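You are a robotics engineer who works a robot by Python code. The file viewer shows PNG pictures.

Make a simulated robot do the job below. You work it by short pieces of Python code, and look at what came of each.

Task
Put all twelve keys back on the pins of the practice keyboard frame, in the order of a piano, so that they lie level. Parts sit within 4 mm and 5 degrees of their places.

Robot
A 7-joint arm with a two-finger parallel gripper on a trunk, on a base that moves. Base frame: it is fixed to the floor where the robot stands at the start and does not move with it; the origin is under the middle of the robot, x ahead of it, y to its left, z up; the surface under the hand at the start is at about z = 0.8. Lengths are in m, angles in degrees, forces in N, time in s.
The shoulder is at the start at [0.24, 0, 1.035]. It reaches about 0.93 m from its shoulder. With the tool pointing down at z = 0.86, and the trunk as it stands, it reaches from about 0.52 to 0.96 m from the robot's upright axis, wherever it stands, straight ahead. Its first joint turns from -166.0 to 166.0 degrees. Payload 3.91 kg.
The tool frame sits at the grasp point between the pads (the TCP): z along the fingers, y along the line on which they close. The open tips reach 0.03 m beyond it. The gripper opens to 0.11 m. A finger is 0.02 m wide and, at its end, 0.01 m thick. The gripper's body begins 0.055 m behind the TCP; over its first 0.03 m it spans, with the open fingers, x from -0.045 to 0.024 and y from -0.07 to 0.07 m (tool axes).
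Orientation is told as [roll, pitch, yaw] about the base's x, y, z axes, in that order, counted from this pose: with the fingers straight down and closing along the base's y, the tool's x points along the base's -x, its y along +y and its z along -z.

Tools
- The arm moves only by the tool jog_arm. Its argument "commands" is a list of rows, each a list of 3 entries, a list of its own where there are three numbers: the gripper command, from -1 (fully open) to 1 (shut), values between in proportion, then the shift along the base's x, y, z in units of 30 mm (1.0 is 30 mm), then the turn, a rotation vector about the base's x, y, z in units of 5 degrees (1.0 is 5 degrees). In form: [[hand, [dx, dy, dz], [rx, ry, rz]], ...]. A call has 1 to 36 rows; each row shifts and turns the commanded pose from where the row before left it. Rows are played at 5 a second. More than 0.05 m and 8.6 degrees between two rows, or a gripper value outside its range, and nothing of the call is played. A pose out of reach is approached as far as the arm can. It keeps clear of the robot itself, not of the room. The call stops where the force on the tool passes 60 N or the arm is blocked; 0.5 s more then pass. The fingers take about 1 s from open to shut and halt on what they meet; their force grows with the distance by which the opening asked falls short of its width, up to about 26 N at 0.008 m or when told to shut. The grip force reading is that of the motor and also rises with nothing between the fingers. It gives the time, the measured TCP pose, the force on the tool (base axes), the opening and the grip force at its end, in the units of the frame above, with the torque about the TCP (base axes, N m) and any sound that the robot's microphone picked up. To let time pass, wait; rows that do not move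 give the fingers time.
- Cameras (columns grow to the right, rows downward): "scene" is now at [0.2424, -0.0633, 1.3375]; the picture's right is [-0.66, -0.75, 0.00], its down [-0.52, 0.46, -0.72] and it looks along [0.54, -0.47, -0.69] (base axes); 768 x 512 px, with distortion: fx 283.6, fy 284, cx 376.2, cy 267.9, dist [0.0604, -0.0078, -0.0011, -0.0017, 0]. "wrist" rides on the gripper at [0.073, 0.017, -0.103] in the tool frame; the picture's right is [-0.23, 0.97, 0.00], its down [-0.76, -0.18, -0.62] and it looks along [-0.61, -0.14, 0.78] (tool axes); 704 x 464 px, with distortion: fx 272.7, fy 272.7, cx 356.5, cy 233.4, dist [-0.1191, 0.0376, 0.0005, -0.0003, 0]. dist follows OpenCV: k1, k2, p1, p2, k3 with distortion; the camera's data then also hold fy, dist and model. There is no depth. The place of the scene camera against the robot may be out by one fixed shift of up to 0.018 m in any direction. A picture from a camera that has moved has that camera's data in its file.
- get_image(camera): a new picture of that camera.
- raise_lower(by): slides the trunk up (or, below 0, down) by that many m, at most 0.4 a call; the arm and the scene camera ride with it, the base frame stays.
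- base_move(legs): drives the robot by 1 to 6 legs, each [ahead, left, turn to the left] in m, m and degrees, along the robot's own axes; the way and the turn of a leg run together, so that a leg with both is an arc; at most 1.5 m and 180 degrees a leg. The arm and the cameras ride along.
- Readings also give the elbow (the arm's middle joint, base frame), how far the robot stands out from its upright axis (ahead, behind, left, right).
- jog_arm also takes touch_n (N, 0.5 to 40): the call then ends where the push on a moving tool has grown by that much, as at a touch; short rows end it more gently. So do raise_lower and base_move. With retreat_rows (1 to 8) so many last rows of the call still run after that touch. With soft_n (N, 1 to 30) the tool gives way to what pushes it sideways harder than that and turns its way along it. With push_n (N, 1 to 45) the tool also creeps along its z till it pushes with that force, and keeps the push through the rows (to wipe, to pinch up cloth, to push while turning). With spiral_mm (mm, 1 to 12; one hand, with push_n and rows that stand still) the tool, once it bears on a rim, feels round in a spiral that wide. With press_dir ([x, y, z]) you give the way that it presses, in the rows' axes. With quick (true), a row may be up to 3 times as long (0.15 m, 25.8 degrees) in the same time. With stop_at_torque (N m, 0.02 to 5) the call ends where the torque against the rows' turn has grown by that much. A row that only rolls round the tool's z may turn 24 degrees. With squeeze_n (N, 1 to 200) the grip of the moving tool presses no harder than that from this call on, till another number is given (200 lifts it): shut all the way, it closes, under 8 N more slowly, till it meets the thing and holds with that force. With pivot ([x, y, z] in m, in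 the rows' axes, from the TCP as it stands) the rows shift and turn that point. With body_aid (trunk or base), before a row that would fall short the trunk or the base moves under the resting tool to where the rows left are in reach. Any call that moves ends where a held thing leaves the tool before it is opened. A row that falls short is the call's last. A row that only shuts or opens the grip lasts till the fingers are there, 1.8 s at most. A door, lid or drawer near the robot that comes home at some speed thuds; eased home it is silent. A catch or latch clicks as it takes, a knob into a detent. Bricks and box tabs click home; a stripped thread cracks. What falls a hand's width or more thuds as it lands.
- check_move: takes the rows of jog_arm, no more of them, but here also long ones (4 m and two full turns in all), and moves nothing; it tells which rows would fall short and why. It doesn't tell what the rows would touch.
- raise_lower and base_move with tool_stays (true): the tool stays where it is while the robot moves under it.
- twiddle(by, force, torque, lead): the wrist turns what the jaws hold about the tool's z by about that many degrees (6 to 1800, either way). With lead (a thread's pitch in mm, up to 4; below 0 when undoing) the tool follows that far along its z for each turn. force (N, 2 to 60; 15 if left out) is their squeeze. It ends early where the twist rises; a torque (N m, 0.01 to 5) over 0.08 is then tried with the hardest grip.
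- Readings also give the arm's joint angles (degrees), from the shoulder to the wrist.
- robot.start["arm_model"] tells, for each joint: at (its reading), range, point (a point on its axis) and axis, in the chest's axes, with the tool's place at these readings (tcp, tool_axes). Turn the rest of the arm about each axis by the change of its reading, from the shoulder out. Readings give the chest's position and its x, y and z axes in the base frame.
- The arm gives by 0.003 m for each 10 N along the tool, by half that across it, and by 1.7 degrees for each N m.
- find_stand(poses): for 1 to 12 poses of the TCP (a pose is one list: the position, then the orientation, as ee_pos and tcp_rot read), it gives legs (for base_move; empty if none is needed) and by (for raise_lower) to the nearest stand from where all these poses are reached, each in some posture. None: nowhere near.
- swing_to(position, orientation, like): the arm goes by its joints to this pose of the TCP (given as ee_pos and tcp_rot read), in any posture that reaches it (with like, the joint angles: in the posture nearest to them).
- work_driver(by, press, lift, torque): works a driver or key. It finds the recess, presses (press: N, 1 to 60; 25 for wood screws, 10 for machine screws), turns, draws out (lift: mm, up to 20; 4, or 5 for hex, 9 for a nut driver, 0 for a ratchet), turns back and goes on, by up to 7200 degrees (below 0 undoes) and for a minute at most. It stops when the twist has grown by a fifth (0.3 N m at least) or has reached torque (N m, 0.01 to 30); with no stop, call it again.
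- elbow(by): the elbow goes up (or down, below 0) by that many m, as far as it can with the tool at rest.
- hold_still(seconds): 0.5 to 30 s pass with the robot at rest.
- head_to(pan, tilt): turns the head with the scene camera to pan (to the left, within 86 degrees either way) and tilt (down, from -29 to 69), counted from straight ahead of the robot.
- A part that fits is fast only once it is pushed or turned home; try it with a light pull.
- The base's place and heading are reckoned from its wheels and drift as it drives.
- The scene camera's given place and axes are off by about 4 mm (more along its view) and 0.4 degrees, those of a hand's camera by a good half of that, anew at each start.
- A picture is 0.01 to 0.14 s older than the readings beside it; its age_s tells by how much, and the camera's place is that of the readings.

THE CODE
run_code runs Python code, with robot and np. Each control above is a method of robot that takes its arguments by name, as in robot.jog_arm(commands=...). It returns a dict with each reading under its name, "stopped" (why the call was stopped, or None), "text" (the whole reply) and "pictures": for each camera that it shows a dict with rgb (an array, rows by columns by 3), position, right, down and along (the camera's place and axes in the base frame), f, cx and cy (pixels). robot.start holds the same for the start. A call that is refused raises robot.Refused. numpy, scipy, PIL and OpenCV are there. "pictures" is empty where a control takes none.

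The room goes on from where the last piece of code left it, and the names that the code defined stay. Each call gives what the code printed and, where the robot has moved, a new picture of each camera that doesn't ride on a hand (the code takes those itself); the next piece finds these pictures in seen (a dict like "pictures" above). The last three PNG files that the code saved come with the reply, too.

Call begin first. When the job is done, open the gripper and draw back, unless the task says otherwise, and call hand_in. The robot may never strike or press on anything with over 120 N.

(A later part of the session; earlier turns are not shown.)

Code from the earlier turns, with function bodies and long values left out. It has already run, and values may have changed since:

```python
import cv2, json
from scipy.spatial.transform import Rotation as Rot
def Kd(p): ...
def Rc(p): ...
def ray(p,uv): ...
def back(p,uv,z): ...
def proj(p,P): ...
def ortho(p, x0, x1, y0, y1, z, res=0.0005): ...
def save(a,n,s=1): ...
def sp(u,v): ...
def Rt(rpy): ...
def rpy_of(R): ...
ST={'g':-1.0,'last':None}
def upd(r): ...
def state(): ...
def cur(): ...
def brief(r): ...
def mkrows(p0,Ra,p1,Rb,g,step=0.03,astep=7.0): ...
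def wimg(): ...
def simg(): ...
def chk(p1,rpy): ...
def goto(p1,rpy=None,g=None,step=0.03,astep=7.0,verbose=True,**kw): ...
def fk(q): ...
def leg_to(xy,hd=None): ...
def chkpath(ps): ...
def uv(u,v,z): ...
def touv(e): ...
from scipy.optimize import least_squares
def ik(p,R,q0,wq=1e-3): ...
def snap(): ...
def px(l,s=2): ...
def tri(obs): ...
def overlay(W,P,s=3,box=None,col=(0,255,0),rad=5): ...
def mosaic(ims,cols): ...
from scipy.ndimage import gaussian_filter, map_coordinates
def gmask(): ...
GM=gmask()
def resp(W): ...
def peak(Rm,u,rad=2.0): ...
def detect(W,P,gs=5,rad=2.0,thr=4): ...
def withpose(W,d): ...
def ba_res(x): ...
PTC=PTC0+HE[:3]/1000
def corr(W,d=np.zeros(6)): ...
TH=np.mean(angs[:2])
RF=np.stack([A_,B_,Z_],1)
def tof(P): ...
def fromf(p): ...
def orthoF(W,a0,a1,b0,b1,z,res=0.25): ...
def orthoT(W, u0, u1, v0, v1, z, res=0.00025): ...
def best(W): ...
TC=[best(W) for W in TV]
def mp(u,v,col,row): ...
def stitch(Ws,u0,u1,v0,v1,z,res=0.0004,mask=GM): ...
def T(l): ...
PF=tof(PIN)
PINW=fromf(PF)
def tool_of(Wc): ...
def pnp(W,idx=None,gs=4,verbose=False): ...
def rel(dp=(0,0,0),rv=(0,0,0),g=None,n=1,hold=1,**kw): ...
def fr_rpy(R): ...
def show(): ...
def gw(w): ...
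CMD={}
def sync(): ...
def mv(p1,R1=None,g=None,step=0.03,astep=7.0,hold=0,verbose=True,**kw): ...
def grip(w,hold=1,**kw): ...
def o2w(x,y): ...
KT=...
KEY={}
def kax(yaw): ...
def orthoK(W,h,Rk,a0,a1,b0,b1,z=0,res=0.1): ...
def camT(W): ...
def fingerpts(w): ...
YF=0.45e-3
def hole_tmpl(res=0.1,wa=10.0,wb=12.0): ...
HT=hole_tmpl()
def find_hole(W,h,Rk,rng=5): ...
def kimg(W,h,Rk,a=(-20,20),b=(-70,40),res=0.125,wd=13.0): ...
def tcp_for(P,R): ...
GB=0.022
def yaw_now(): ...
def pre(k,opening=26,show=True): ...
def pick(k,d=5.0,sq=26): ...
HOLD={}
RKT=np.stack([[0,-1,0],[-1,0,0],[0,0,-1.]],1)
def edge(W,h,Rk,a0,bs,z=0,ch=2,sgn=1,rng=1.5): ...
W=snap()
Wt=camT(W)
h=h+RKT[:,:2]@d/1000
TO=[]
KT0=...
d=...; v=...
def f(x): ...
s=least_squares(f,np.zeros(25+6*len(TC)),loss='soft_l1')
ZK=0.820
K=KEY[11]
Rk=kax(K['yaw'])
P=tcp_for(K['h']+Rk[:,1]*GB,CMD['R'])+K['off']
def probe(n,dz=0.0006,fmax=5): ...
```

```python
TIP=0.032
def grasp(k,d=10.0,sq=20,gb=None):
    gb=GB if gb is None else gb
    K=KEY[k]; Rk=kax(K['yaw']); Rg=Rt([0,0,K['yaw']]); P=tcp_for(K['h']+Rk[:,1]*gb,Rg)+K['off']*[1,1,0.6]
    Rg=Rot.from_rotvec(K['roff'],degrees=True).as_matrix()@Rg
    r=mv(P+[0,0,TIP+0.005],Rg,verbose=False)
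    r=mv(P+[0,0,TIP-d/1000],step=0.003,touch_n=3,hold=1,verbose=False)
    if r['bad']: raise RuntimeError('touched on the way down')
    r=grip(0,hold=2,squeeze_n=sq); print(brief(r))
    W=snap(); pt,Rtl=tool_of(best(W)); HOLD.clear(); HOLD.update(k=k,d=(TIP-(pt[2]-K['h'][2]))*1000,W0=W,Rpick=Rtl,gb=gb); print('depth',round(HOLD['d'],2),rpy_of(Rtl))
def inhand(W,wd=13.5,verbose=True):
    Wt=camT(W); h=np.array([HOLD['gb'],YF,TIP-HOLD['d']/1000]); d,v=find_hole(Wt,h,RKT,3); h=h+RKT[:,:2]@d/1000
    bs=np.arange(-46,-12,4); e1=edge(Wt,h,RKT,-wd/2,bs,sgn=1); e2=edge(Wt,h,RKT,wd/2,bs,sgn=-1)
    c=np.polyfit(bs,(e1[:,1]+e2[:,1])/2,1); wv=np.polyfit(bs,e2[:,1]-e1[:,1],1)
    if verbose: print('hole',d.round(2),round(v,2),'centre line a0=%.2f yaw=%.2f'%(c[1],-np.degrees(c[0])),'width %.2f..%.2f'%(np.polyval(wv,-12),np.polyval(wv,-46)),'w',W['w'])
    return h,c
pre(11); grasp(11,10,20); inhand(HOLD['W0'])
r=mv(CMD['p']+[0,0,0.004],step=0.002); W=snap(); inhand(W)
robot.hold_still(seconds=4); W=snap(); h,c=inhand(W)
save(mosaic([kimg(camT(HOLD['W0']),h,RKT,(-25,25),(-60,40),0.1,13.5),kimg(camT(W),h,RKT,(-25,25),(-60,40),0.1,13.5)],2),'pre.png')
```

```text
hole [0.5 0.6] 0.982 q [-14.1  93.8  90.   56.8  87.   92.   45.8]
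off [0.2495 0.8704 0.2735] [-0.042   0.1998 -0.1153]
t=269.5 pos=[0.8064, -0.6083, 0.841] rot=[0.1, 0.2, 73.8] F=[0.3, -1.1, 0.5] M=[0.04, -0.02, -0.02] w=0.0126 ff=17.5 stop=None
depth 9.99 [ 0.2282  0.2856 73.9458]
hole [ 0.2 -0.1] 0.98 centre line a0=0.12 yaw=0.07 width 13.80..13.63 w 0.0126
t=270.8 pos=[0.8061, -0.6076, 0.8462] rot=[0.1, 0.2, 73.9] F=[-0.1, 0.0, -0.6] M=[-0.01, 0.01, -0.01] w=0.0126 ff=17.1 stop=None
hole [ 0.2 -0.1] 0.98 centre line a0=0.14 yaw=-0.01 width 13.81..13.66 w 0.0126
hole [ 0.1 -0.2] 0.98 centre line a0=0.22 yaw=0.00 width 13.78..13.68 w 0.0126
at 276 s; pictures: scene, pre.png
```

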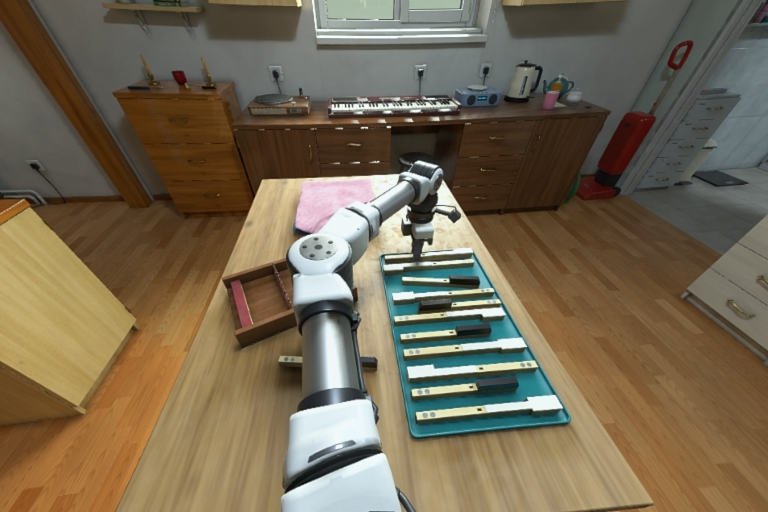

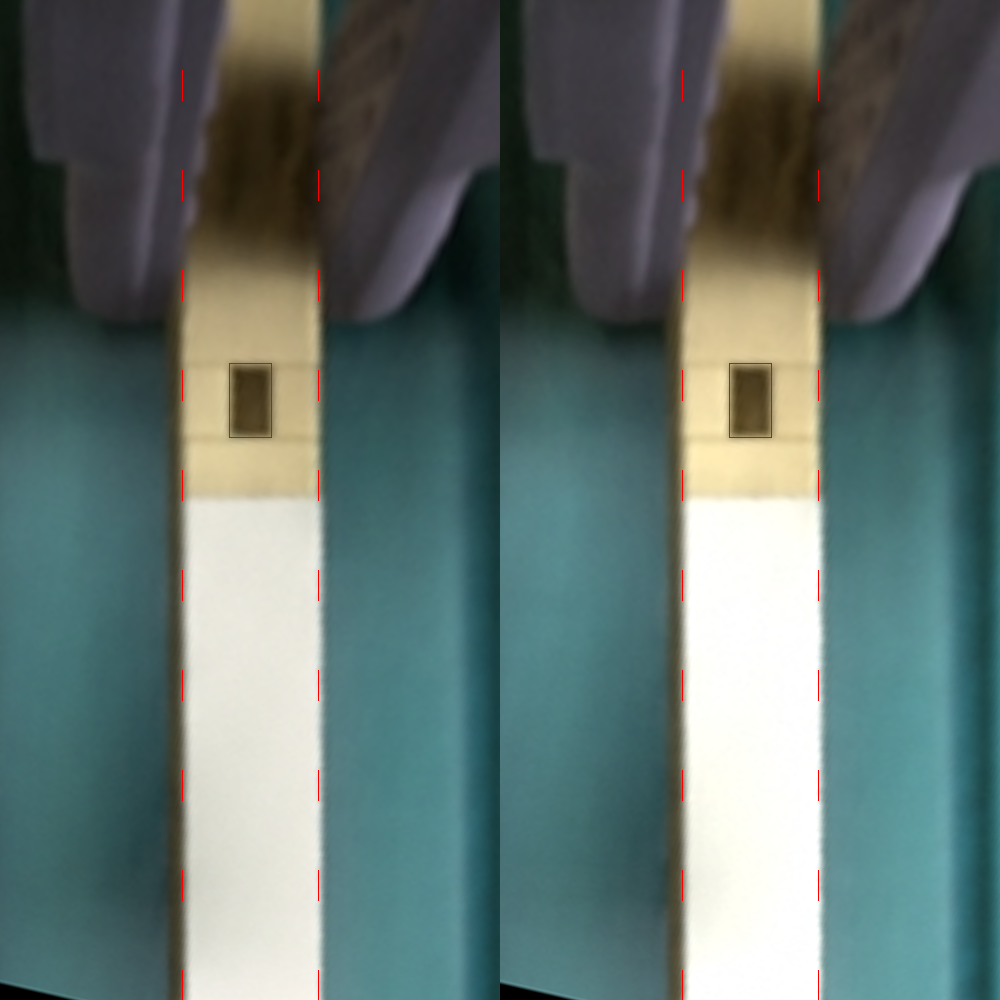

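```python
NAMES=['C','C#','D','D#','E','F','F#','G','G#','A','A#','B']
FRONT={0:12,2:13,4:14,5:15,7:16,9:17,11:18,1:19,3:20,6:21,8:22,10:23}
WD={0:13.6,2:14.7,4:13.6,5:13.6,7:12.7,9:12.7,11:13.6}
PLACED=set(); GM0=GM.copy()
def hull_mask(m,W,P):
    P=np.array(P); c=(P-W['position'])@Rc(W); ok=(c[:,2]>0.01)&(np.hypot(c[:,0],c[:,1])<1.9*c[:,2])
    if ok.sum()>2: cv2.fillConvexPoly(m,cv2.convexHull(np.round(proj(W,P[ok])).astype(np.int32)),1)
def held_mask(W,h,Rk,w=13.0):
    m=np.zeros((464,704),np.uint8); Wt=camT(W)
    cv2.fillPoly(m,[np.array([(0,464),(50,450),(120,360),(155,297),(275,270),(420,252),(555,235),(610,300),(704,410),(704,464)])],1)
    for sy in(1,-1):
        hull_mask(m,Wt,np.array([[x,sy*(w/2+t),z] for x in(-10,10) for t,z in((0,32),(11,32),(11,10),(0,10))])/1000)
        hull_mask(m,Wt,np.array([[x,sy*(w/2+t),z] for x in(-11,11) for t,z in((0,12),(15,12),(17,-40),(0,-40))])/1000)
    if h is not None:
        for b0 in np.arange(-90,110,10):
            hull_mask(m,Wt,h+np.array([[a,b,z] for a in(-7.5,7.5) for b in(b0,b0+10) for z in((12 if HOLD.get('black') and b0<-10 else 0),-18)])@Rk.T/1000)
    return cv2.dilate(m,np.ones((7,7),np.uint8))>0
def measure(slot,verbose=True,W=None):
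    global GM
    W=snap() if W is None else W
    h,Rk=HOLD['h'],HOLD['Rk']
    GM=held_mask(W,h,Rk); idx=[i for i in range(24) if i not in [FRONT[s] for s in PLACED] and not (i<12 and i in PLACED and not USE_SEATED)]
    try: Wp,d,n=pnp(W,idx)
    finally: GM=GM0
    pt,Rtl=tool_of(Wp); H=tof(pt+Rtl@h); RK=RF.T@Rtl@Rk
    rv=Rot.from_matrix(RK).as_rotvec(degrees=True)
    bot=H+RK@[0,0,-18.]; fb=PF[FRONT[slot]]-PF[slot]; fr=H+RK@[fb[0],fb[1],-18.]
    M=dict(W=W,Wp=Wp,H=H,RK=RK,rv=rv,ea=bot[0]-PF[slot,0],eb=bot[1],ef=fr[0]-PF[FRONT[slot],0],efb=fr[1]-PF[FRONT[slot],1],zb=bot[2],zf=fr[2],pt=pt,Rtl=Rtl,n=n,idx=idx,tip=pt[2]*1000-TIP*1000)
    if verbose: print('ea %.2f eb %.2f | front %.2f %.2f | pitch %.2f roll %.2f yaw %.2f | zbot %.1f zfront %.1f tip %.1f | n=%d'%(M['ea'],M['eb'],M['ef'],M['efb'],*rv,M['zb'],M['zf'],M['tip'],n),'' if d is None else d.round(2))
    return M
USE_SEATED=False
def tool_target(slot,zbot,pitch,da=0,db=0,dyaw=0):
    RK=Rot.from_euler('z',dyaw,degrees=True).as_matrix()@Rot.from_euler('x',pitch,degrees=True).as_matrix()
    H=np.array([PF[slot,0]+da,db,zbot])-RK@[0,0,-18.]
    Rtl=RF@RK@HOLD['Rk'].T; return fromf(H)-Rtl@HOLD['h'],Rtl
def set_hold(W,wd):
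    h,c=inhand(W,wd); HOLD['h']=h+RKT[:,0]*c[1]/2000; HOLD['Rk']=RKT@Rot.from_euler('z',-np.degrees(c[0]),degrees=True).as_matrix()
r=mv(CMD['p']+[0,0,0.02],step=0.005,verbose=False); W=snap(); inhand(W)
r=mv(CMD['p']+[0,0,0.07],step=0.012,verbose=False); W=snap(); set_hold(W,13.6)
p,R=tool_target(0,866,1.5)
r=mv(np.r_[p[:2],0.94],R,step=0.02,astep=5); r=mv(p,R,step=0.01,hold=1,touch_n=4)
W=snap(); set_hold(W,13.6); M=measure(0,W=W)
im=overlay(M['Wp'],PINW,s=2,box=(0,0,704,330),rad=6); mk=held_mask(W,HOLD['h'],HOLD['Rk'])[:330]
cs,_=cv2.findContours(mk.astype(np.uint8),cv2.RETR_LIST,cv2.CHAIN_APPROX_SIMPLE); im=im.copy(); cv2.drawContours(im,[c*2 for c in cs],-1,(0,0,255),1); save(im,'a.png')
```

```text
hole [ 0.1 -0.1] 0.97 centre line a0=0.17 yaw=0.07 width 13.81..13.63 w 0.0126
hole [ 0.1 -0.2] 0.98 centre line a0=0.18 yaw=0.04 width 13.85..13.66 w 0.0126
t=284.2 pos=[0.7226, -0.2318, 0.94] rot=[0.1, -1.4, 97.2] F=[-0.2, 0.8, -0.7] M=[0.0, -0.01, 0.01] w=0.0126 ff=17.1 stop=None
t=286.0 pos=[0.7237, -0.2335, 0.9062] rot=[0.1, -1.4, 97.2] F=[0.1, 0.0, -0.4] M=[-0.01, -0.01, 0.0] w=0.0126 ff=17.1 stop=None
hole [ 0.1 -0.5] 0.99 centre line a0=0.26 yaw=-0.16 width 13.71..13.70 w 0.0126
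ea -1.78 eb -1.27 | front -1.78 -1.24 | pitch 1.31 roll 0.10 yaw 0.00 | zbot 866.2 zfront 863.5 tip 874.7 | n=15 [-0.44 -0.    0.42 -0.07 -0.01 -0.  ]
at 287 s; pictures: scene, a.png
```

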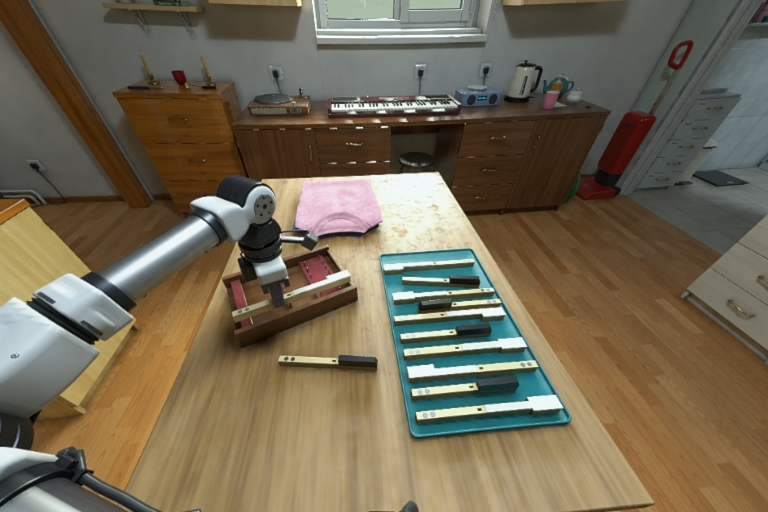

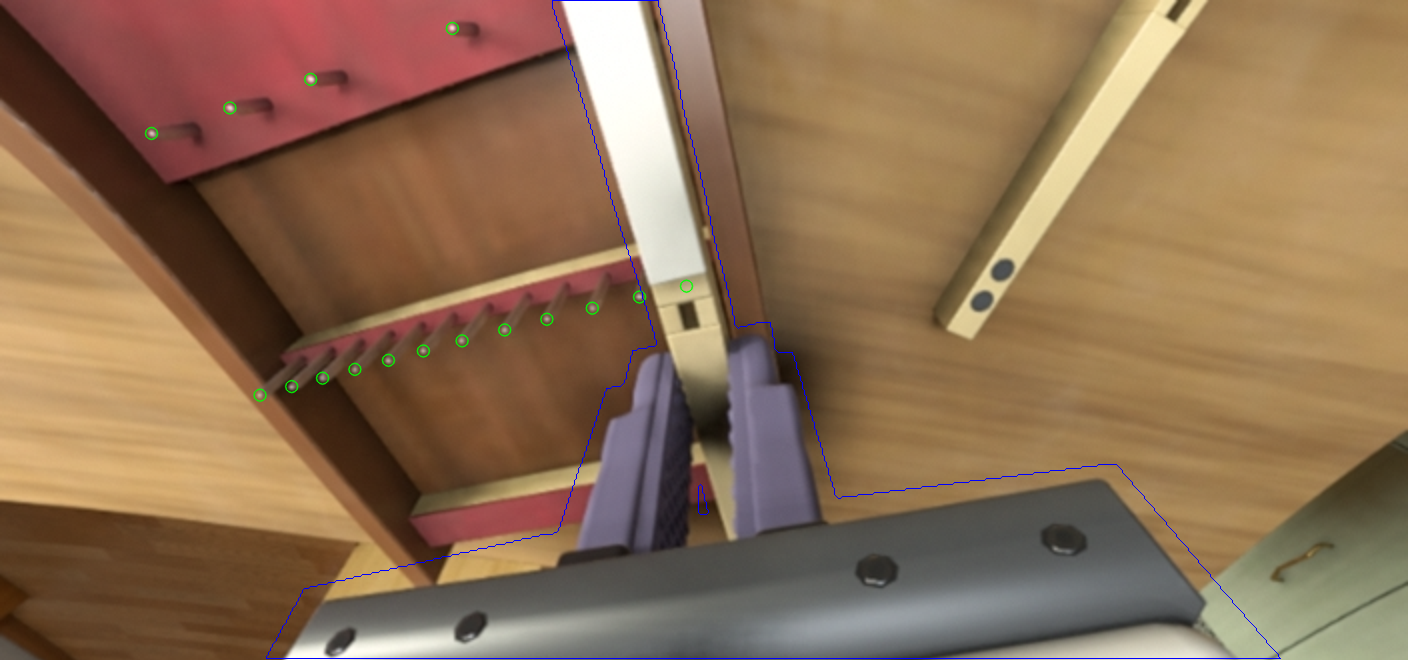

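```python
def find_hole(W,h,Rk,rng=5):
    o=orthoK(W,h,Rk,-5-rng,5+rng+0.05,-6-rng-0.05,6+rng,0,0.1)
    g=o[...,0].astype(np.float32); m=cv2.matchTemplate(g,HT,cv2.TM_CCOEFF_NORMED); _,v,_,(ix,iy)=cv2.minMaxLoc(m)
    fx=fy=0
    if 0<ix<m.shape[1]-1 and 0<iy<m.shape[0]-1:
        pb=lambda a,b,c:0.5*(a-c)/(a-2*b+c-1e-12); fx=pb(*m[iy,ix-1:ix+2]); fy=pb(*m[iy-1:iy+2,ix])
    return np.array([(ix+fx)*0.1-rng,rng-(iy+fy)*0.1]),v
def hold_ref():
    h=np.array([HOLD['gb'],YF,TIP-HOLD['d']/1000]); d,v=find_hole(camT(HOLD['W0']),h,RKT,3); HOLD['h0']=h+RKT[:,:2]@d/1000
def set_hold(W,wd,verbose=True):
    Wt=camT(W); h0=HOLD['h0']; d,v=find_hole(Wt,h0,RKT,3); ha=h0+RKT[:,:2]@d/1000
    if v<0.8:
        print('  hole weak',v); return
    t=(h0[0]-PTC[0])/(ha[0]-PTC[0]); h=PTC+(ha-PTC)*t; HOLD['sink']=(h[2]-h0[2])*1000
    bs=np.arange(-46,-12,4); e1=edge(Wt,h,RKT,-wd/2,bs,sgn=1); e2=edge(Wt,h,RKT,wd/2,bs,sgn=-1)
    c=np.polyfit(bs,(e1[:,1]+e2[:,1])/2,1); wv=np.polyfit(bs,e2[:,1]-e1[:,1],1)
    if verbose: print('  sink %.2f'%HOLD['sink'],'h',(h*1000).round(2),round(v,2),'line a0=%.2f yaw=%.2f'%(c[1],-np.degrees(c[0])),'width %.2f..%.2f'%(np.polyval(wv,-12),np.polyval(wv,-46)),'w',W['w'])
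    HOLD['h']=h+RKT[:,0]*c[1]/2000; HOLD['Rk']=RKT@Rot.from_euler('z',-np.degrees(c[0])*0.7,degrees=True).as_matrix(); HOLD['wd']=wd
def snap():
    r=ST['last']; W=wimg(); W['ee']=np.array(r['ee_pos']); W['rot']=np.array(r['tcp_rot']); W['q']=np.array(r['joint angles']); W['w']=r['gripper_width']
    return W
def sync():
    state(); W=snap(); p,R=tool_of(best(W)); CMD['p']=p; CMD['R']=R; return W
def look(slot,verbose=True):
    W=snap(); set_hold(W,HOLD['wd'],verbose); M=measure(slot,verbose,W); CMD['p']=M['pt']; CMD['R']=M['Rtl']; return M
def align(slot,zbot,pitch,da=0,db=0,dyaw=0,n=5,tol=0.25):
    for i in range(n+1):
        M=look(slot); tf=da+np.radians(dyaw)*-PF[FRONT[slot],1]
        ok=abs(M['ea']-da)<tol and abs(M['eb']-db)<0.6 and abs(M['ef']-tf)<tol*1.5 and abs(M['rv'][1])<0.35 and abs(M['zb']-zbot)<1.0 and abs(M['rv'][0]-pitch)<0.4
        if ok or i==n: return M,ok
        p,R=tool_target(slot,zbot,pitch,da,db,dyaw)
        gain=1.0 if np.linalg.norm(p-CMD['p'])>0.001 else 0.8
        rv=Rot.from_matrix(R@CMD['R'].T).as_rotvec()*0.75
        mv(CMD['p']+(p-CMD['p'])*gain,Rot.from_rotvec(rv).as_matrix()@CMD['R'],hold=2,verbose=False,step=0.005)
hold_ref(); HOLD['wd']=13.6
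M,ok=align(0,863,1.5); print(ok, ST['last']['time_s'])
```

```text
sink 0.76 h [22.15  0.22 22.77] 0.99 line a0=0.21 yaw=-0.08 width 13.85..13.75 w 0.0126
ea -1.68 eb -0.89 | front -1.48 -0.85 | pitch 1.31 roll 0.09 yaw 0.10 | zbot 865.5 zfront 862.8 tip 874.8 | n=15 [-0.45  0.01  0.43 -0.07 -0.01 -0.01]
  sink 0.76 h [22.15  0.22 22.77] 0.99 line a0=0.24 yaw=-0.14 width 13.86..13.77 w 0.0126
ea 0.29 eb 0.54 | front 0.36 0.58 | pitch 1.25 roll 0.07 yaw 0.04 | zbot 863.2 zfront 860.6 tip 872.5 | n=14 [ 0.5   0.84  0.75 -0.11 -0.02  0.04]
  sink 0.76 h [22.15  0.23 22.76] 0.99 line a0=0.22 yaw=-0.09 width 13.85..13.76 w 0.0126
ea -0.43 eb -0.31 | front -1.28 -0.28 | pitch 1.86 roll -0.24 yaw -0.42 | zbot 862.8 zfront 859.0 tip 872.2 | n=15 [-0.36  0.46  0.49 -0.11  0.01  0.06]
  sink 0.78 h [22.15  0.22 22.78] 0.99 line a0=0.24 yaw=-0.14 width 13.88..13.72 w 0.0126
ea -0.18 eb -0.34 | front -0.08 -0.30 | pitch 1.36 roll 0.09 yaw 0.05 | zbot 863.0 zfront 860.2 tip 872.3 | n=14 [-0.87  0.23  0.17 -0.1  -0.    0.08]
True 288.6
at 289 s; pictures: scene
```

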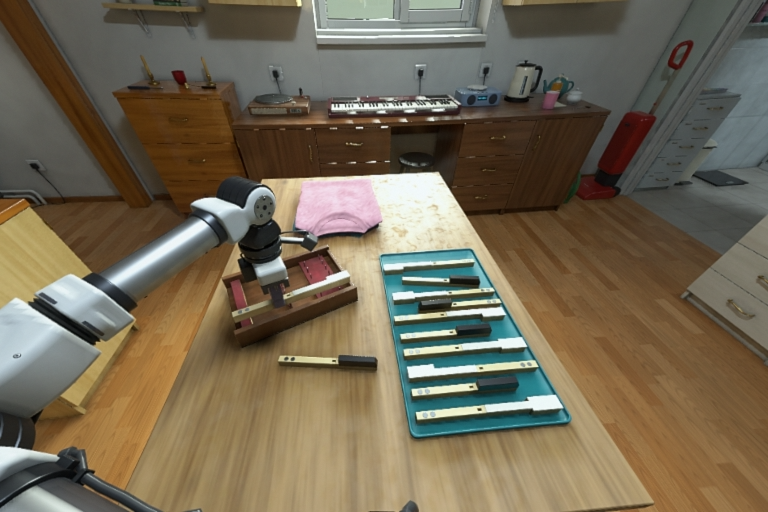

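```python
def down(slot,dz,tn=2.5):
    r=mv(CMD['p']-[0,0,dz/1000],step=0.0015,touch_n=tn,hold=2,verbose=False); print('F',r['contact_force'],'M',r['moment'],r['stopped'] is not None)
    M=look(slot); M['bad']=r['bad']; return M
M=down(0,7)
if not M['bad']: M=down(0,8)
save(M['W']['rgb'][:330],'a.png',2)
```

```text
F [0.6, 0.4, -0.5] M [0.01, -0.01, -0.01] False
  sink 0.79 h [22.15  0.23 22.79] 0.99 line a0=0.24 yaw=-0.14 width 13.86..13.77 w 0.0126
ea 0.12 eb 0.30 | front 0.14 0.33 | pitch 1.28 roll 0.10 yaw 0.01 | zbot 856.1 zfront 853.4 tip 865.4 | n=15 [ 0.05 -0.51  0.6  -0.13  0.01  0.04]
F [0.1, 0.1, -0.4] M [0.03, 0.0, 0.01] False
  sink 0.80 h [22.15  0.23 22.81] 0.98 line a0=0.21 yaw=-0.11 width 13.88..13.81 w 0.0126
ea 0.29 eb 0.17 | front 0.43 0.21 | pitch 1.30 roll 0.03 yaw 0.07 | zbot 847.8 zfront 845.1 tip 857.1 | n=15 [-0.52  0.29  0.25 -0.18  0.01  0.01]
at 292 s; pictures: scene, a.png
```

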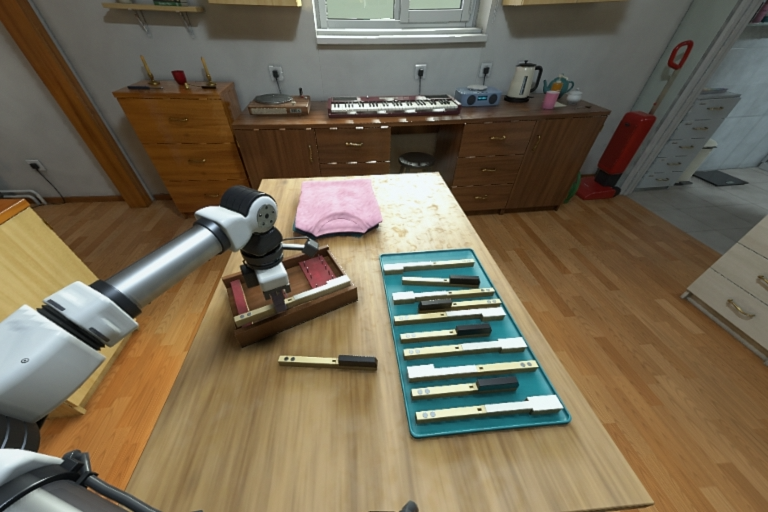

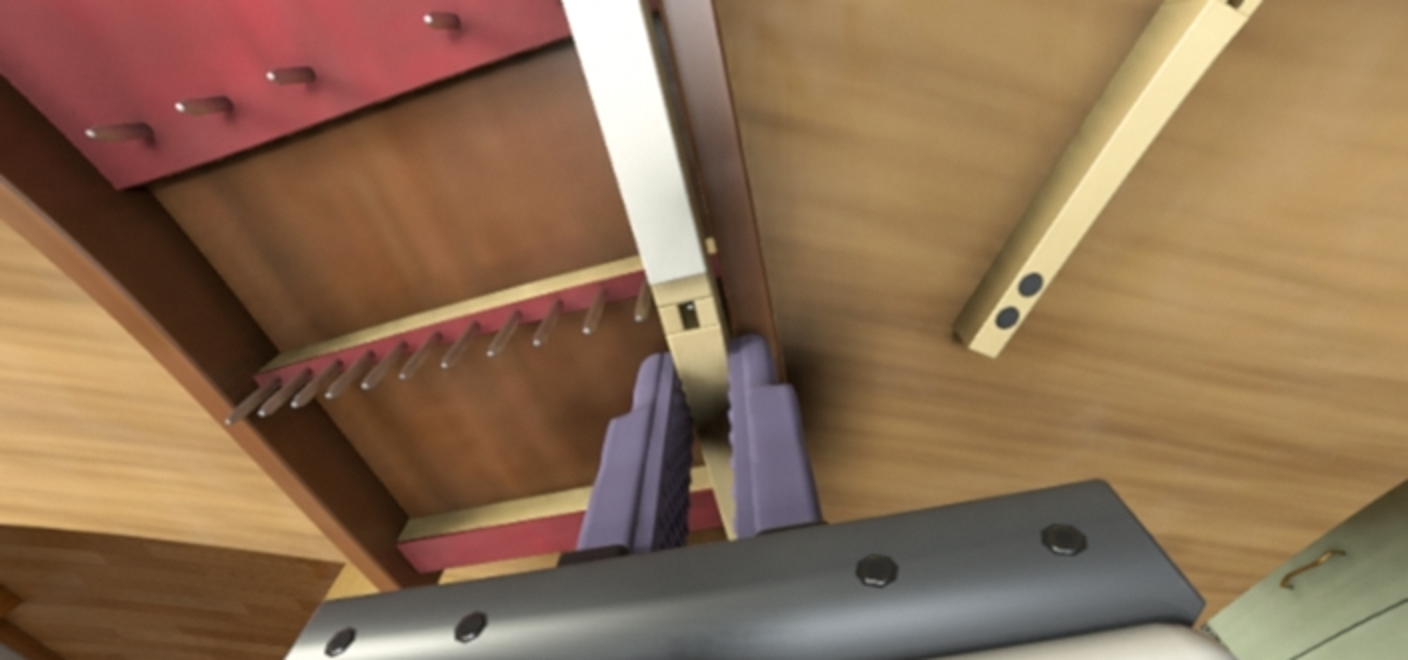

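```python
M=down(0,6)
if not M['bad']: M=down(0,3.5)
save(M['W']['rgb'][:330],'a.png',2)
```

```text
F [0.6, 0.4, -0.3] M [0.0, -0.02, -0.02] False
  sink 0.78 h [22.15  0.23 22.78] 0.97 line a0=0.19 yaw=-0.10 width 13.95..13.83 w 0.0126
ea 0.15 eb 0.34 | front 0.33 0.37 | pitch 1.26 roll 0.09 yaw 0.09 | zbot 841.8 zfront 839.2 tip 851.0 | n=15 [ 0.33  0.42  0.42 -0.15 -0.01  0.01]
F [0.5, 0.1, 0.1] M [0.01, 0.04, 0.01] False
  sink 0.78 h [22.15  0.22 22.79] 0.95 line a0=0.18 yaw=-0.11 width 13.92..13.86 w 0.0126
ea 0.18 eb 0.39 | front 0.34 0.43 | pitch 1.30 roll 0.10 yaw 0.08 | zbot 839.1 zfront 836.4 tip 848.4 | n=15 [-0.6   0.    0.41 -0.11  0.02  0.03]
at 295 s; pictures: scene, a.png
```

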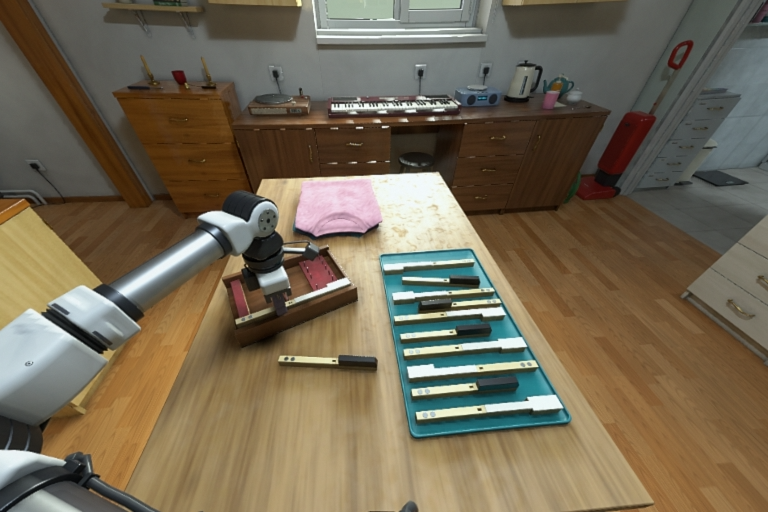

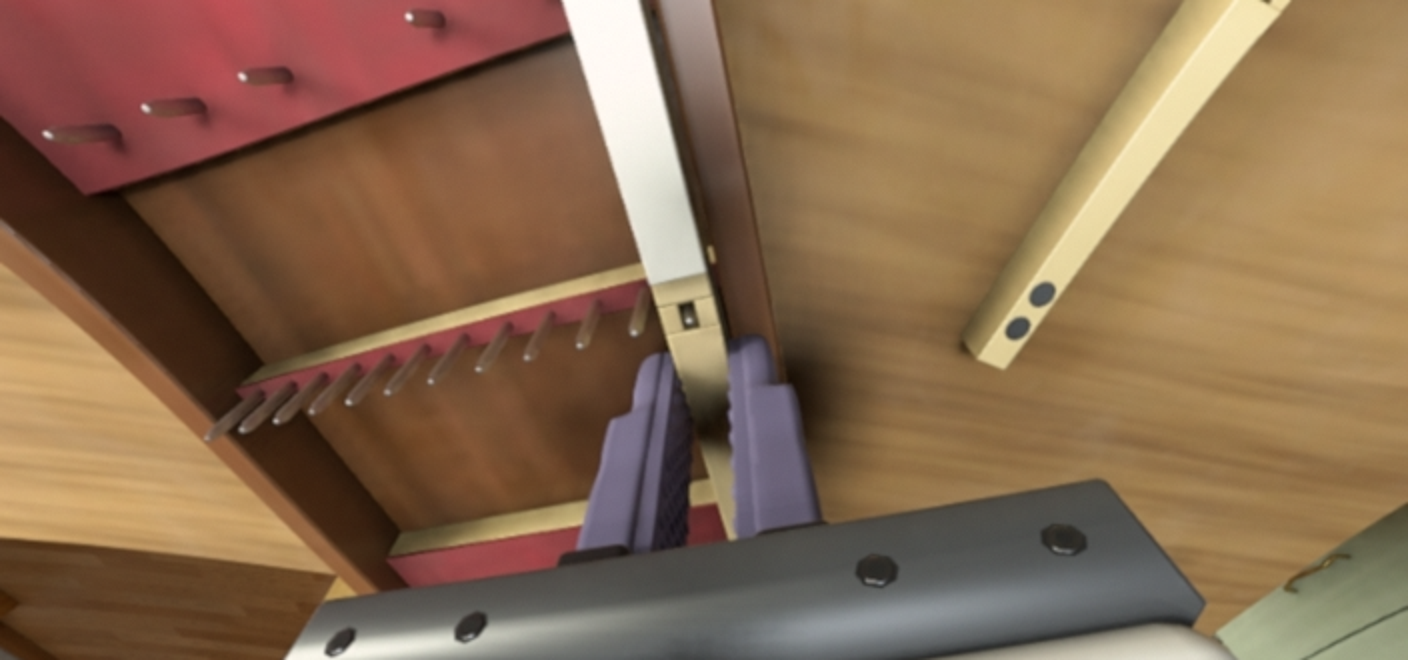

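```python
M=down(0,1.5)
r=grip(18,hold=3); print(brief(r)); Wrel=snap()
r=mv(CMD['p']+[0,0,0.015],step=0.004,verbose=False); PLACED.add(0)
r=mv(fromf([-45,-30,925]),[0,0,90+TH],g=-1,hold=2,step=0.015)
W=snap(); Wp,d,n=pnp(W,[i for i in range(24) if i not in (0,12)]); print(d,n)
save(W['rgb'],'a.png',2); save(orthoF(Wp,-100,0,-150,60,852.5,0.2),'b.png')
```

```text
!! stopped in row 3: the force on the tool changed by as much as was asked; the commanded pose now lies on the row's line, as far along as the tool got
F [0.1, 0.8, 1.7] M [0.0, 0.04, 0.01] True
  sink 0.79 h [22.15  0.22 22.79] 0.95 line a0=0.18 yaw=-0.11 width 13.92..13.86 w 0.0126
ea 0.18 eb 0.39 | front 0.35 0.42 | pitch 1.30 roll 0.08 yaw 0.08 | zbot 839.2 zfront 836.5 tip 848.4 | n=15 [-0.55  0.    0.44 -0.12  0.02  0.03]
t=297.7 pos=[0.7235, -0.2322, 0.8803] rot=[0.0, -1.4, 97.2] F=[0.2, 0.9, 0.8] M=[0.01, 0.0, -0.02] w=0.0177 ff=0.0 stop=None
t=300.4 pos=[0.7612, -0.2789, 0.9258] rot=[0.2, -0.3, 97.2] F=[-0.4, -0.3, 0.6] M=[-0.02, -0.02, 0.01] w=0.1098 ff=0.0 stop=None
[-0.0709  0.7267  1.5496  0.0259 -0.0154  0.0366] 17
at 300 s; pictures: scene, a.png, b.png
```

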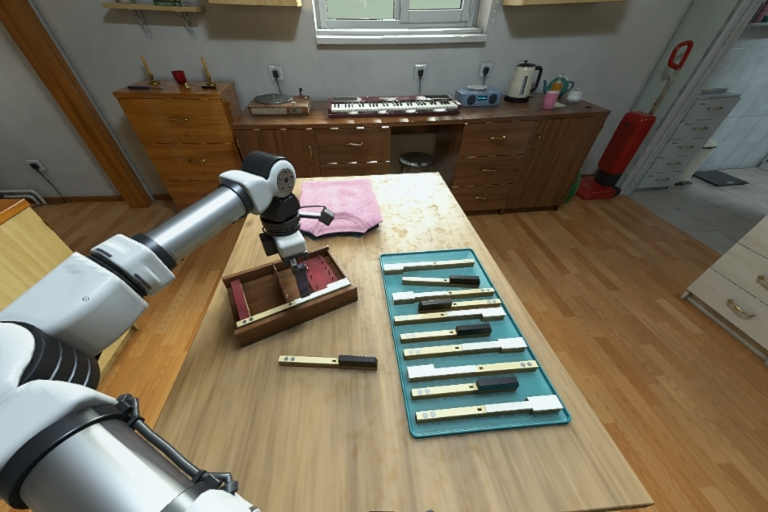

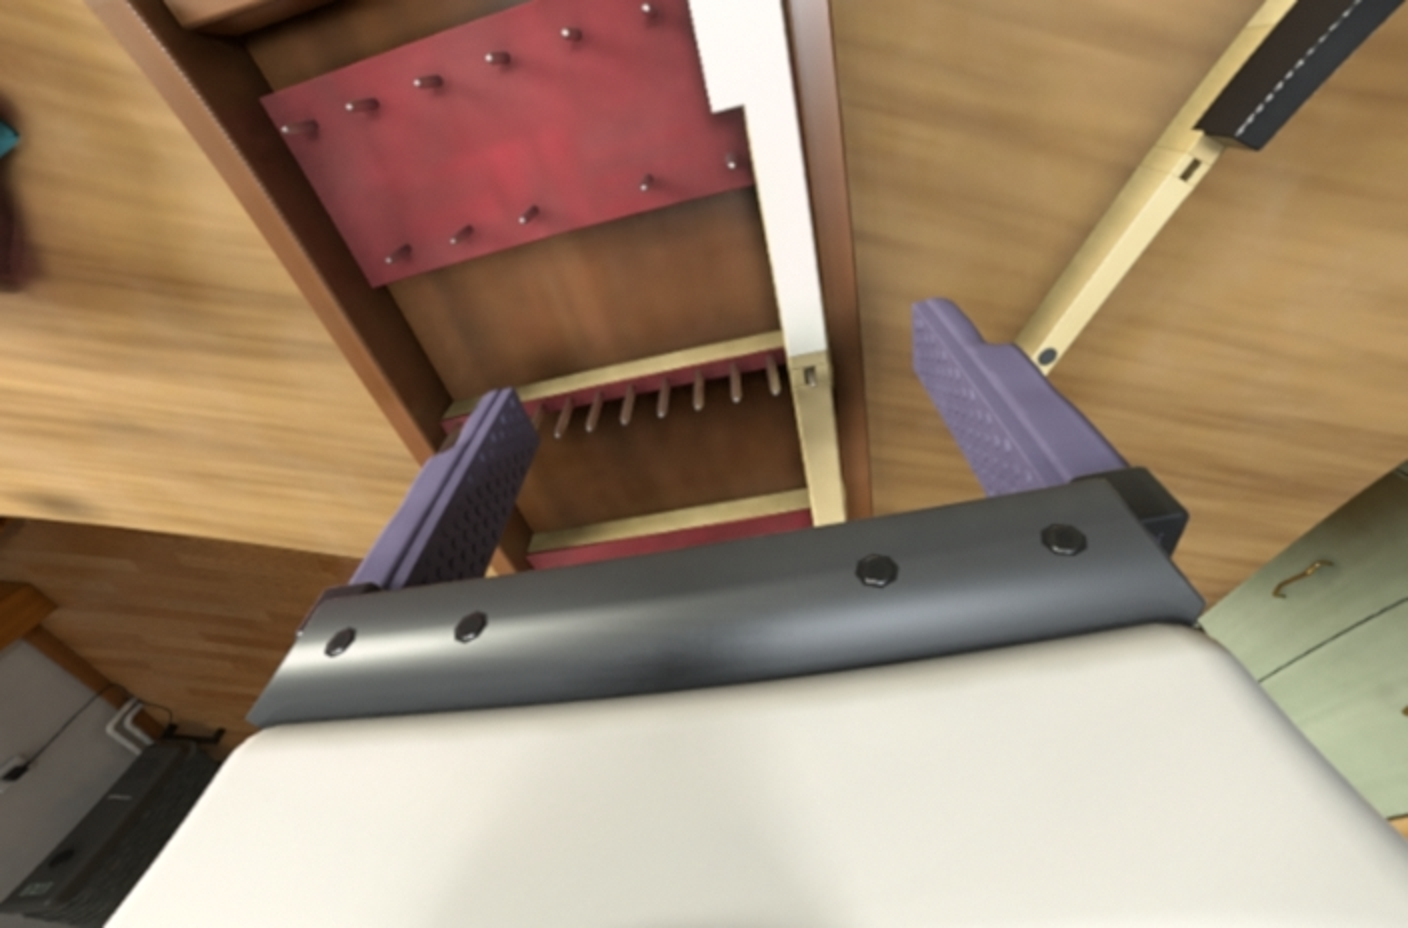

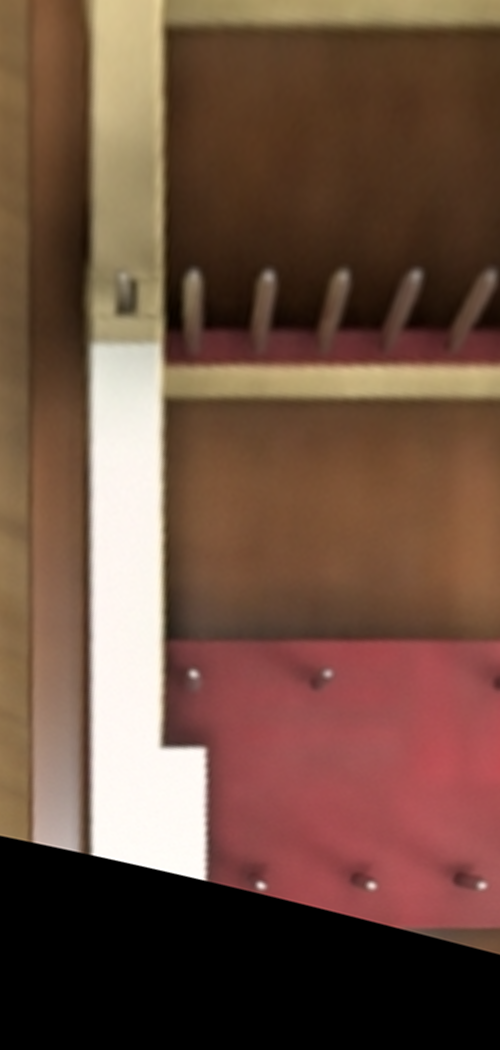

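```python
def transit(p,R,z=0.945):
    c=CMD['p']
    if c[2]<z-0.005: mv(np.r_[c[:2],z],verbose=False,step=0.02)
    r=mv(np.r_[p[:2],z],R,step=0.025,astep=6,verbose=False)
    if r['bad']: raise RuntimeError('transit')
def fetch(k,slot,d=12,sq=20,opening=26):
    K=KEY[k]; transit(K['h']+kax(K['yaw'])[:,1]*GB,Rt([0,0,K['yaw']])); pre(k,opening); grasp(k,d,sq); hold_ref(); HOLD['wd']=WD[slot]
    r=mv(CMD['p']+[0,0,0.006],step=0.002,verbose=False); set_hold(snap(),WD[slot])
    r=mv(CMD['p']+[0,0,0.03],step=0.008,verbose=False)
    if r['bad']: raise RuntimeError('lift')
    set_hold(snap(),WD[slot])
def hover(slot,pitch,da=0,dyaw=0,z=863,db=0):
    p,R=tool_target(slot,z+6,pitch,da,db,dyaw); transit(p,R)
    r=mv(p+[0,0,0.012],R,step=0.01,verbose=False); r=mv(p,R,step=0.004,hold=2,touch_n=3,verbose=False)
    if r['bad']: raise RuntimeError('hover')
    M,ok=align(slot,z,pitch,da,db,dyaw); print('aligned',ok); return M,ok
fetch(3,2)
M,ok=hover(2,2.0,0.1,0.12)
save(M['W']['rgb'][:330],'a.png',2)
```

```text
hole [0.3962 0.4393] 0.979 q [-37.5  98.1  87.8 126.2  82.3  86.9   0.1]
off [-1.6876 -0.4005  0.9712] [ 0.1331  0.1017 -0.1437]
t=310.8 pos=[0.5187, -0.5277, 0.8407] rot=[0.0, 0.1, 73.7] F=[0.1, -1.0, 0.1] M=[0.0, 0.0, 0.02] w=0.0135 ff=18.9 stop=None
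depth 11.6 [-0.0915 -0.0189 73.6563]
  sink -0.06 h [22.02  0.26 20.34] 0.96 line a0=0.23 yaw=0.13 width 14.84..14.73 w 0.0135
  sink -0.02 h [22.02  0.27 20.38] 0.96 line a0=0.26 yaw=0.10 width 14.80..14.80 w 0.0135
  sink 0.78 h [22.02  0.17 21.18] 0.99 line a0=0.27 yaw=0.03 width 14.96..14.85 w 0.0135
ea 0.57 eb -0.70 | front 0.44 -0.62 | pitch 2.09 roll -0.42 yaw -0.07 | zbot 868.3 zfront 864.0 tip 876.3 | n=12 [-0.6   0.33 -0.5  -0.07  0.01  0.09]
  sink 0.81 h [22.02  0.16 21.21] 0.99 line a0=0.26 yaw=0.01 width 14.92..14.87 w 0.0135
ea -0.02 eb -0.01 | front 0.71 0.05 | pitch 1.86 roll 0.28 yaw 0.36 | zbot 863.3 zfront 859.4 tip 871.2 | n=13 [-0.36  0.07  0.43 -0.06  0.    0.05]
aligned True
at 321 s; pictures: scene, pre.png, a.png
```

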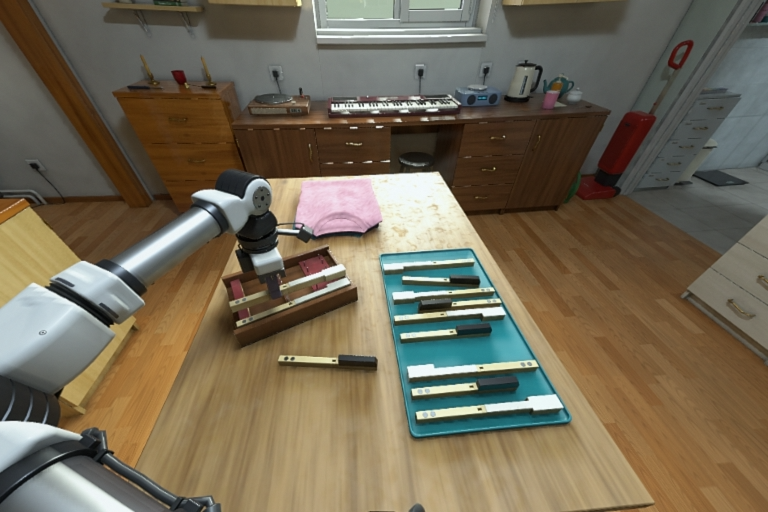

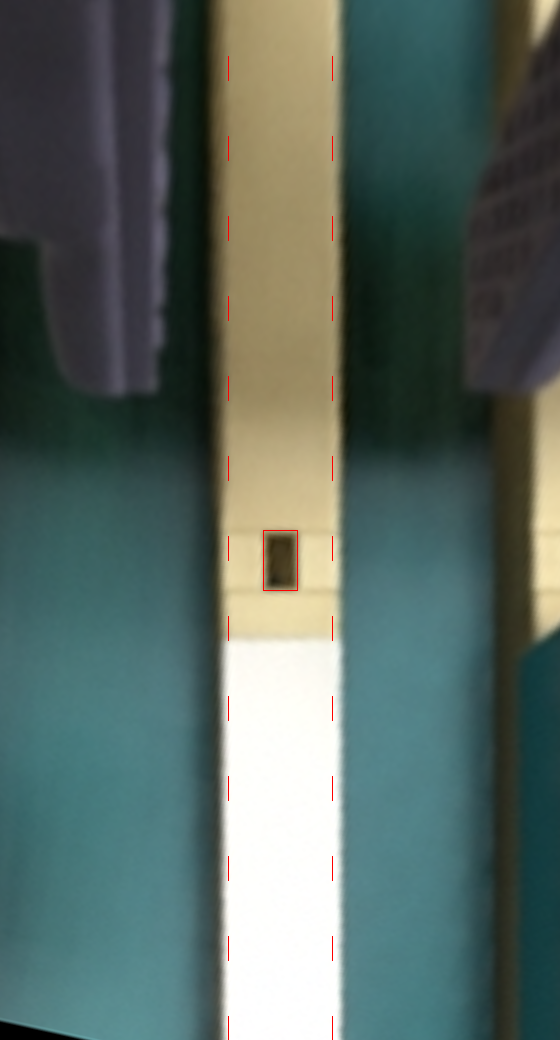

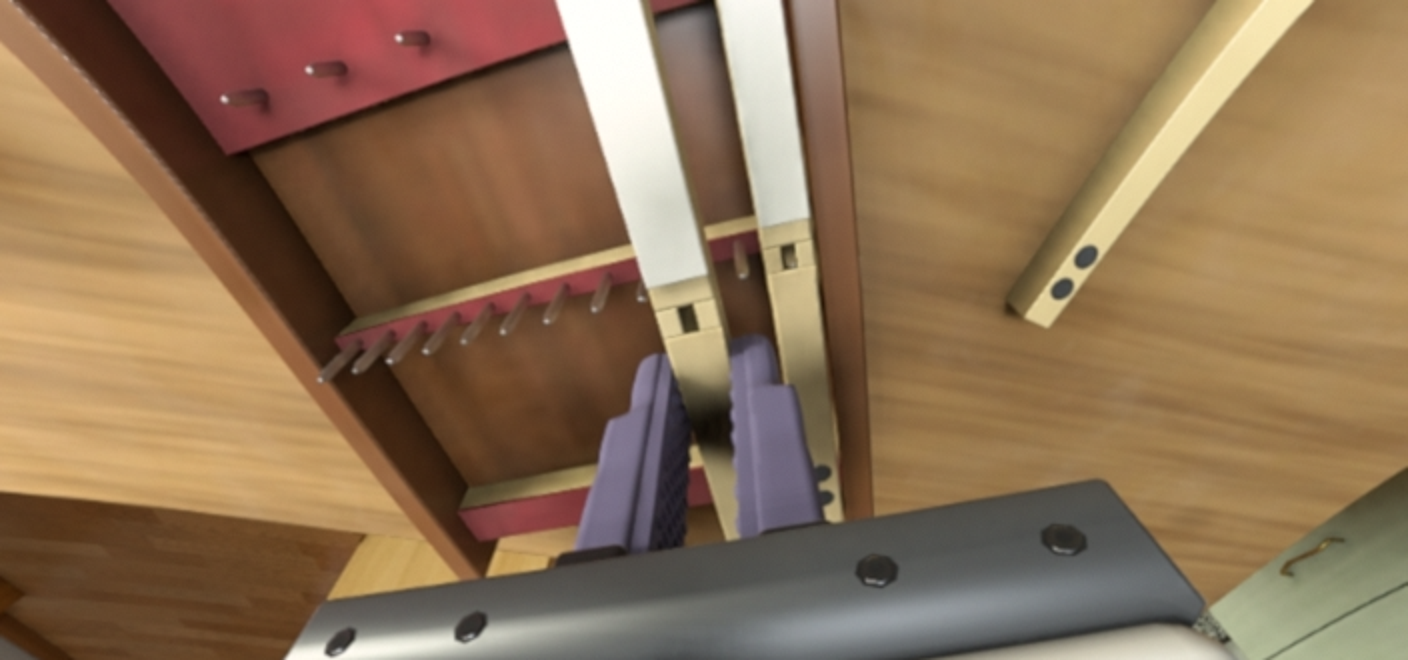

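```python
def bedge(Wt,h,Rk,b0,sgn=-1,ch=2,rng=2.0,aw=4.5,z=0):
    o=orthoK(Wt,h,Rk,-aw,aw,b0-rng-1,b0+rng+1,z,0.05).astype(float)[::-1]
    pr=o[...,ch].mean(1); g=sgn*np.gradient(gaussian_filter(pr,4))[20:-20]; i=g.argmax(); return b0-rng+(i+1)*0.05,g[i]*20
def hold_ref():
    Wt=camT(HOLD['W0']); h=np.array([HOLD['gb'],YF,TIP-HOLD['d']/1000]); d,v=find_hole(Wt,h,RKT,3); h=h+RKT[:,:2]@d/1000
    e,_=bedge(Wt,h,RKT,-10); print('  ivory edge at',round(e,2)); HOLD['h0']=h+RKT[:,1]*(e+9.85)/1000
def set_hold(W,wd,verbose=True):
    Wt=camT(W); h0=HOLD['h0']; e,v=bedge(Wt,h0,RKT,-9.85); db=e+9.85
    xa=h0[0]+0.00985-db/1000; t=(h0[0]+0.00985-PTC[0])/(xa-PTC[0]); h=h0.copy(); h[2]=PTC[2]+(h0[2]-PTC[2])*t; HOLD['sink']=(h[2]-h0[2])*1000
    bs=np.arange(-46,-12,4); e1=edge(Wt,h,RKT,-wd/2,bs,sgn=1); e2=edge(Wt,h,RKT,wd/2,bs,sgn=-1)
    c=np.polyfit(bs,(e1[:,1]+e2[:,1])/2,1); wv=np.polyfit(bs,e2[:,1]-e1[:,1],1); d,hv=find_hole(Wt,h,RKT,2)
    HOLD['h']=h+RKT[:,0]*(c[1]+c[0]*-10+d[0])/2000; HOLD['Rk']=RKT@Rot.from_euler('z',-np.degrees(c[0])*0.6,degrees=True).as_matrix(); HOLD['wd']=wd
    if verbose: print('  sink %.2f'%HOLD['sink'],'h',(HOLD['h']*1000).round(2),'hole',d.round(2),'line a0=%.2f yaw=%.2f'%(c[1],-np.degrees(c[0])),'width %.2f..%.2f'%(np.polyval(wv,-12),np.polyval(wv,-46)),'w',W['w'])
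hold_ref(); M=look(2)
M=down(2,7)
if not M['bad']: M=down(2,8)
save(M['W']['rgb'][:330],'a.png',2)
```

```text
ivory edge at -9.9
  sink 0.00 h [22.07  0.15 20.4 ] hole [-0.03 -0.29] line a0=0.23 yaw=-0.00 width 14.88..14.73 w 0.0135
ea -0.10 eb -0.07 | front 0.62 -0.01 | pitch 1.86 roll 0.28 yaw 0.36 | zbot 864.0 zfront 860.2 tip 871.1 | n=12 [-0.32  0.1   0.39 -0.06  0.    0.05]
F [-0.4, -0.1, -1.4] M [0.03, 0.01, 0.01] False
  sink 0.15 h [22.07  0.14 20.55] hole [-0.02 -0.22] line a0=0.25 yaw=0.01 width 14.86..14.77 w 0.0135
ea -0.00 eb -0.19 | front 0.90 -0.13 | pitch 1.89 roll 0.32 yaw 0.44 | zbot 856.6 zfront 852.7 tip 863.9 | n=13 [ 0.52  0.41  0.93 -0.08 -0.03  0.01]
F [0.3, -0.2, -0.9] M [0.0, 0.0, 0.0] False
  sink 0.15 h [22.07  0.15 20.55] hole [-0.02 -0.22] line a0=0.22 yaw=0.05 width 14.89..14.74 w 0.0135
ea 0.43 eb -0.15 | front 1.32 -0.09 | pitch 1.87 roll 0.28 yaw 0.44 | zbot 848.3 zfront 844.4 tip 855.5 | n=13 [ 0.27  1.05  1.3  -0.06 -0.    0.03]
at 325 s; pictures: scene, a.png
```

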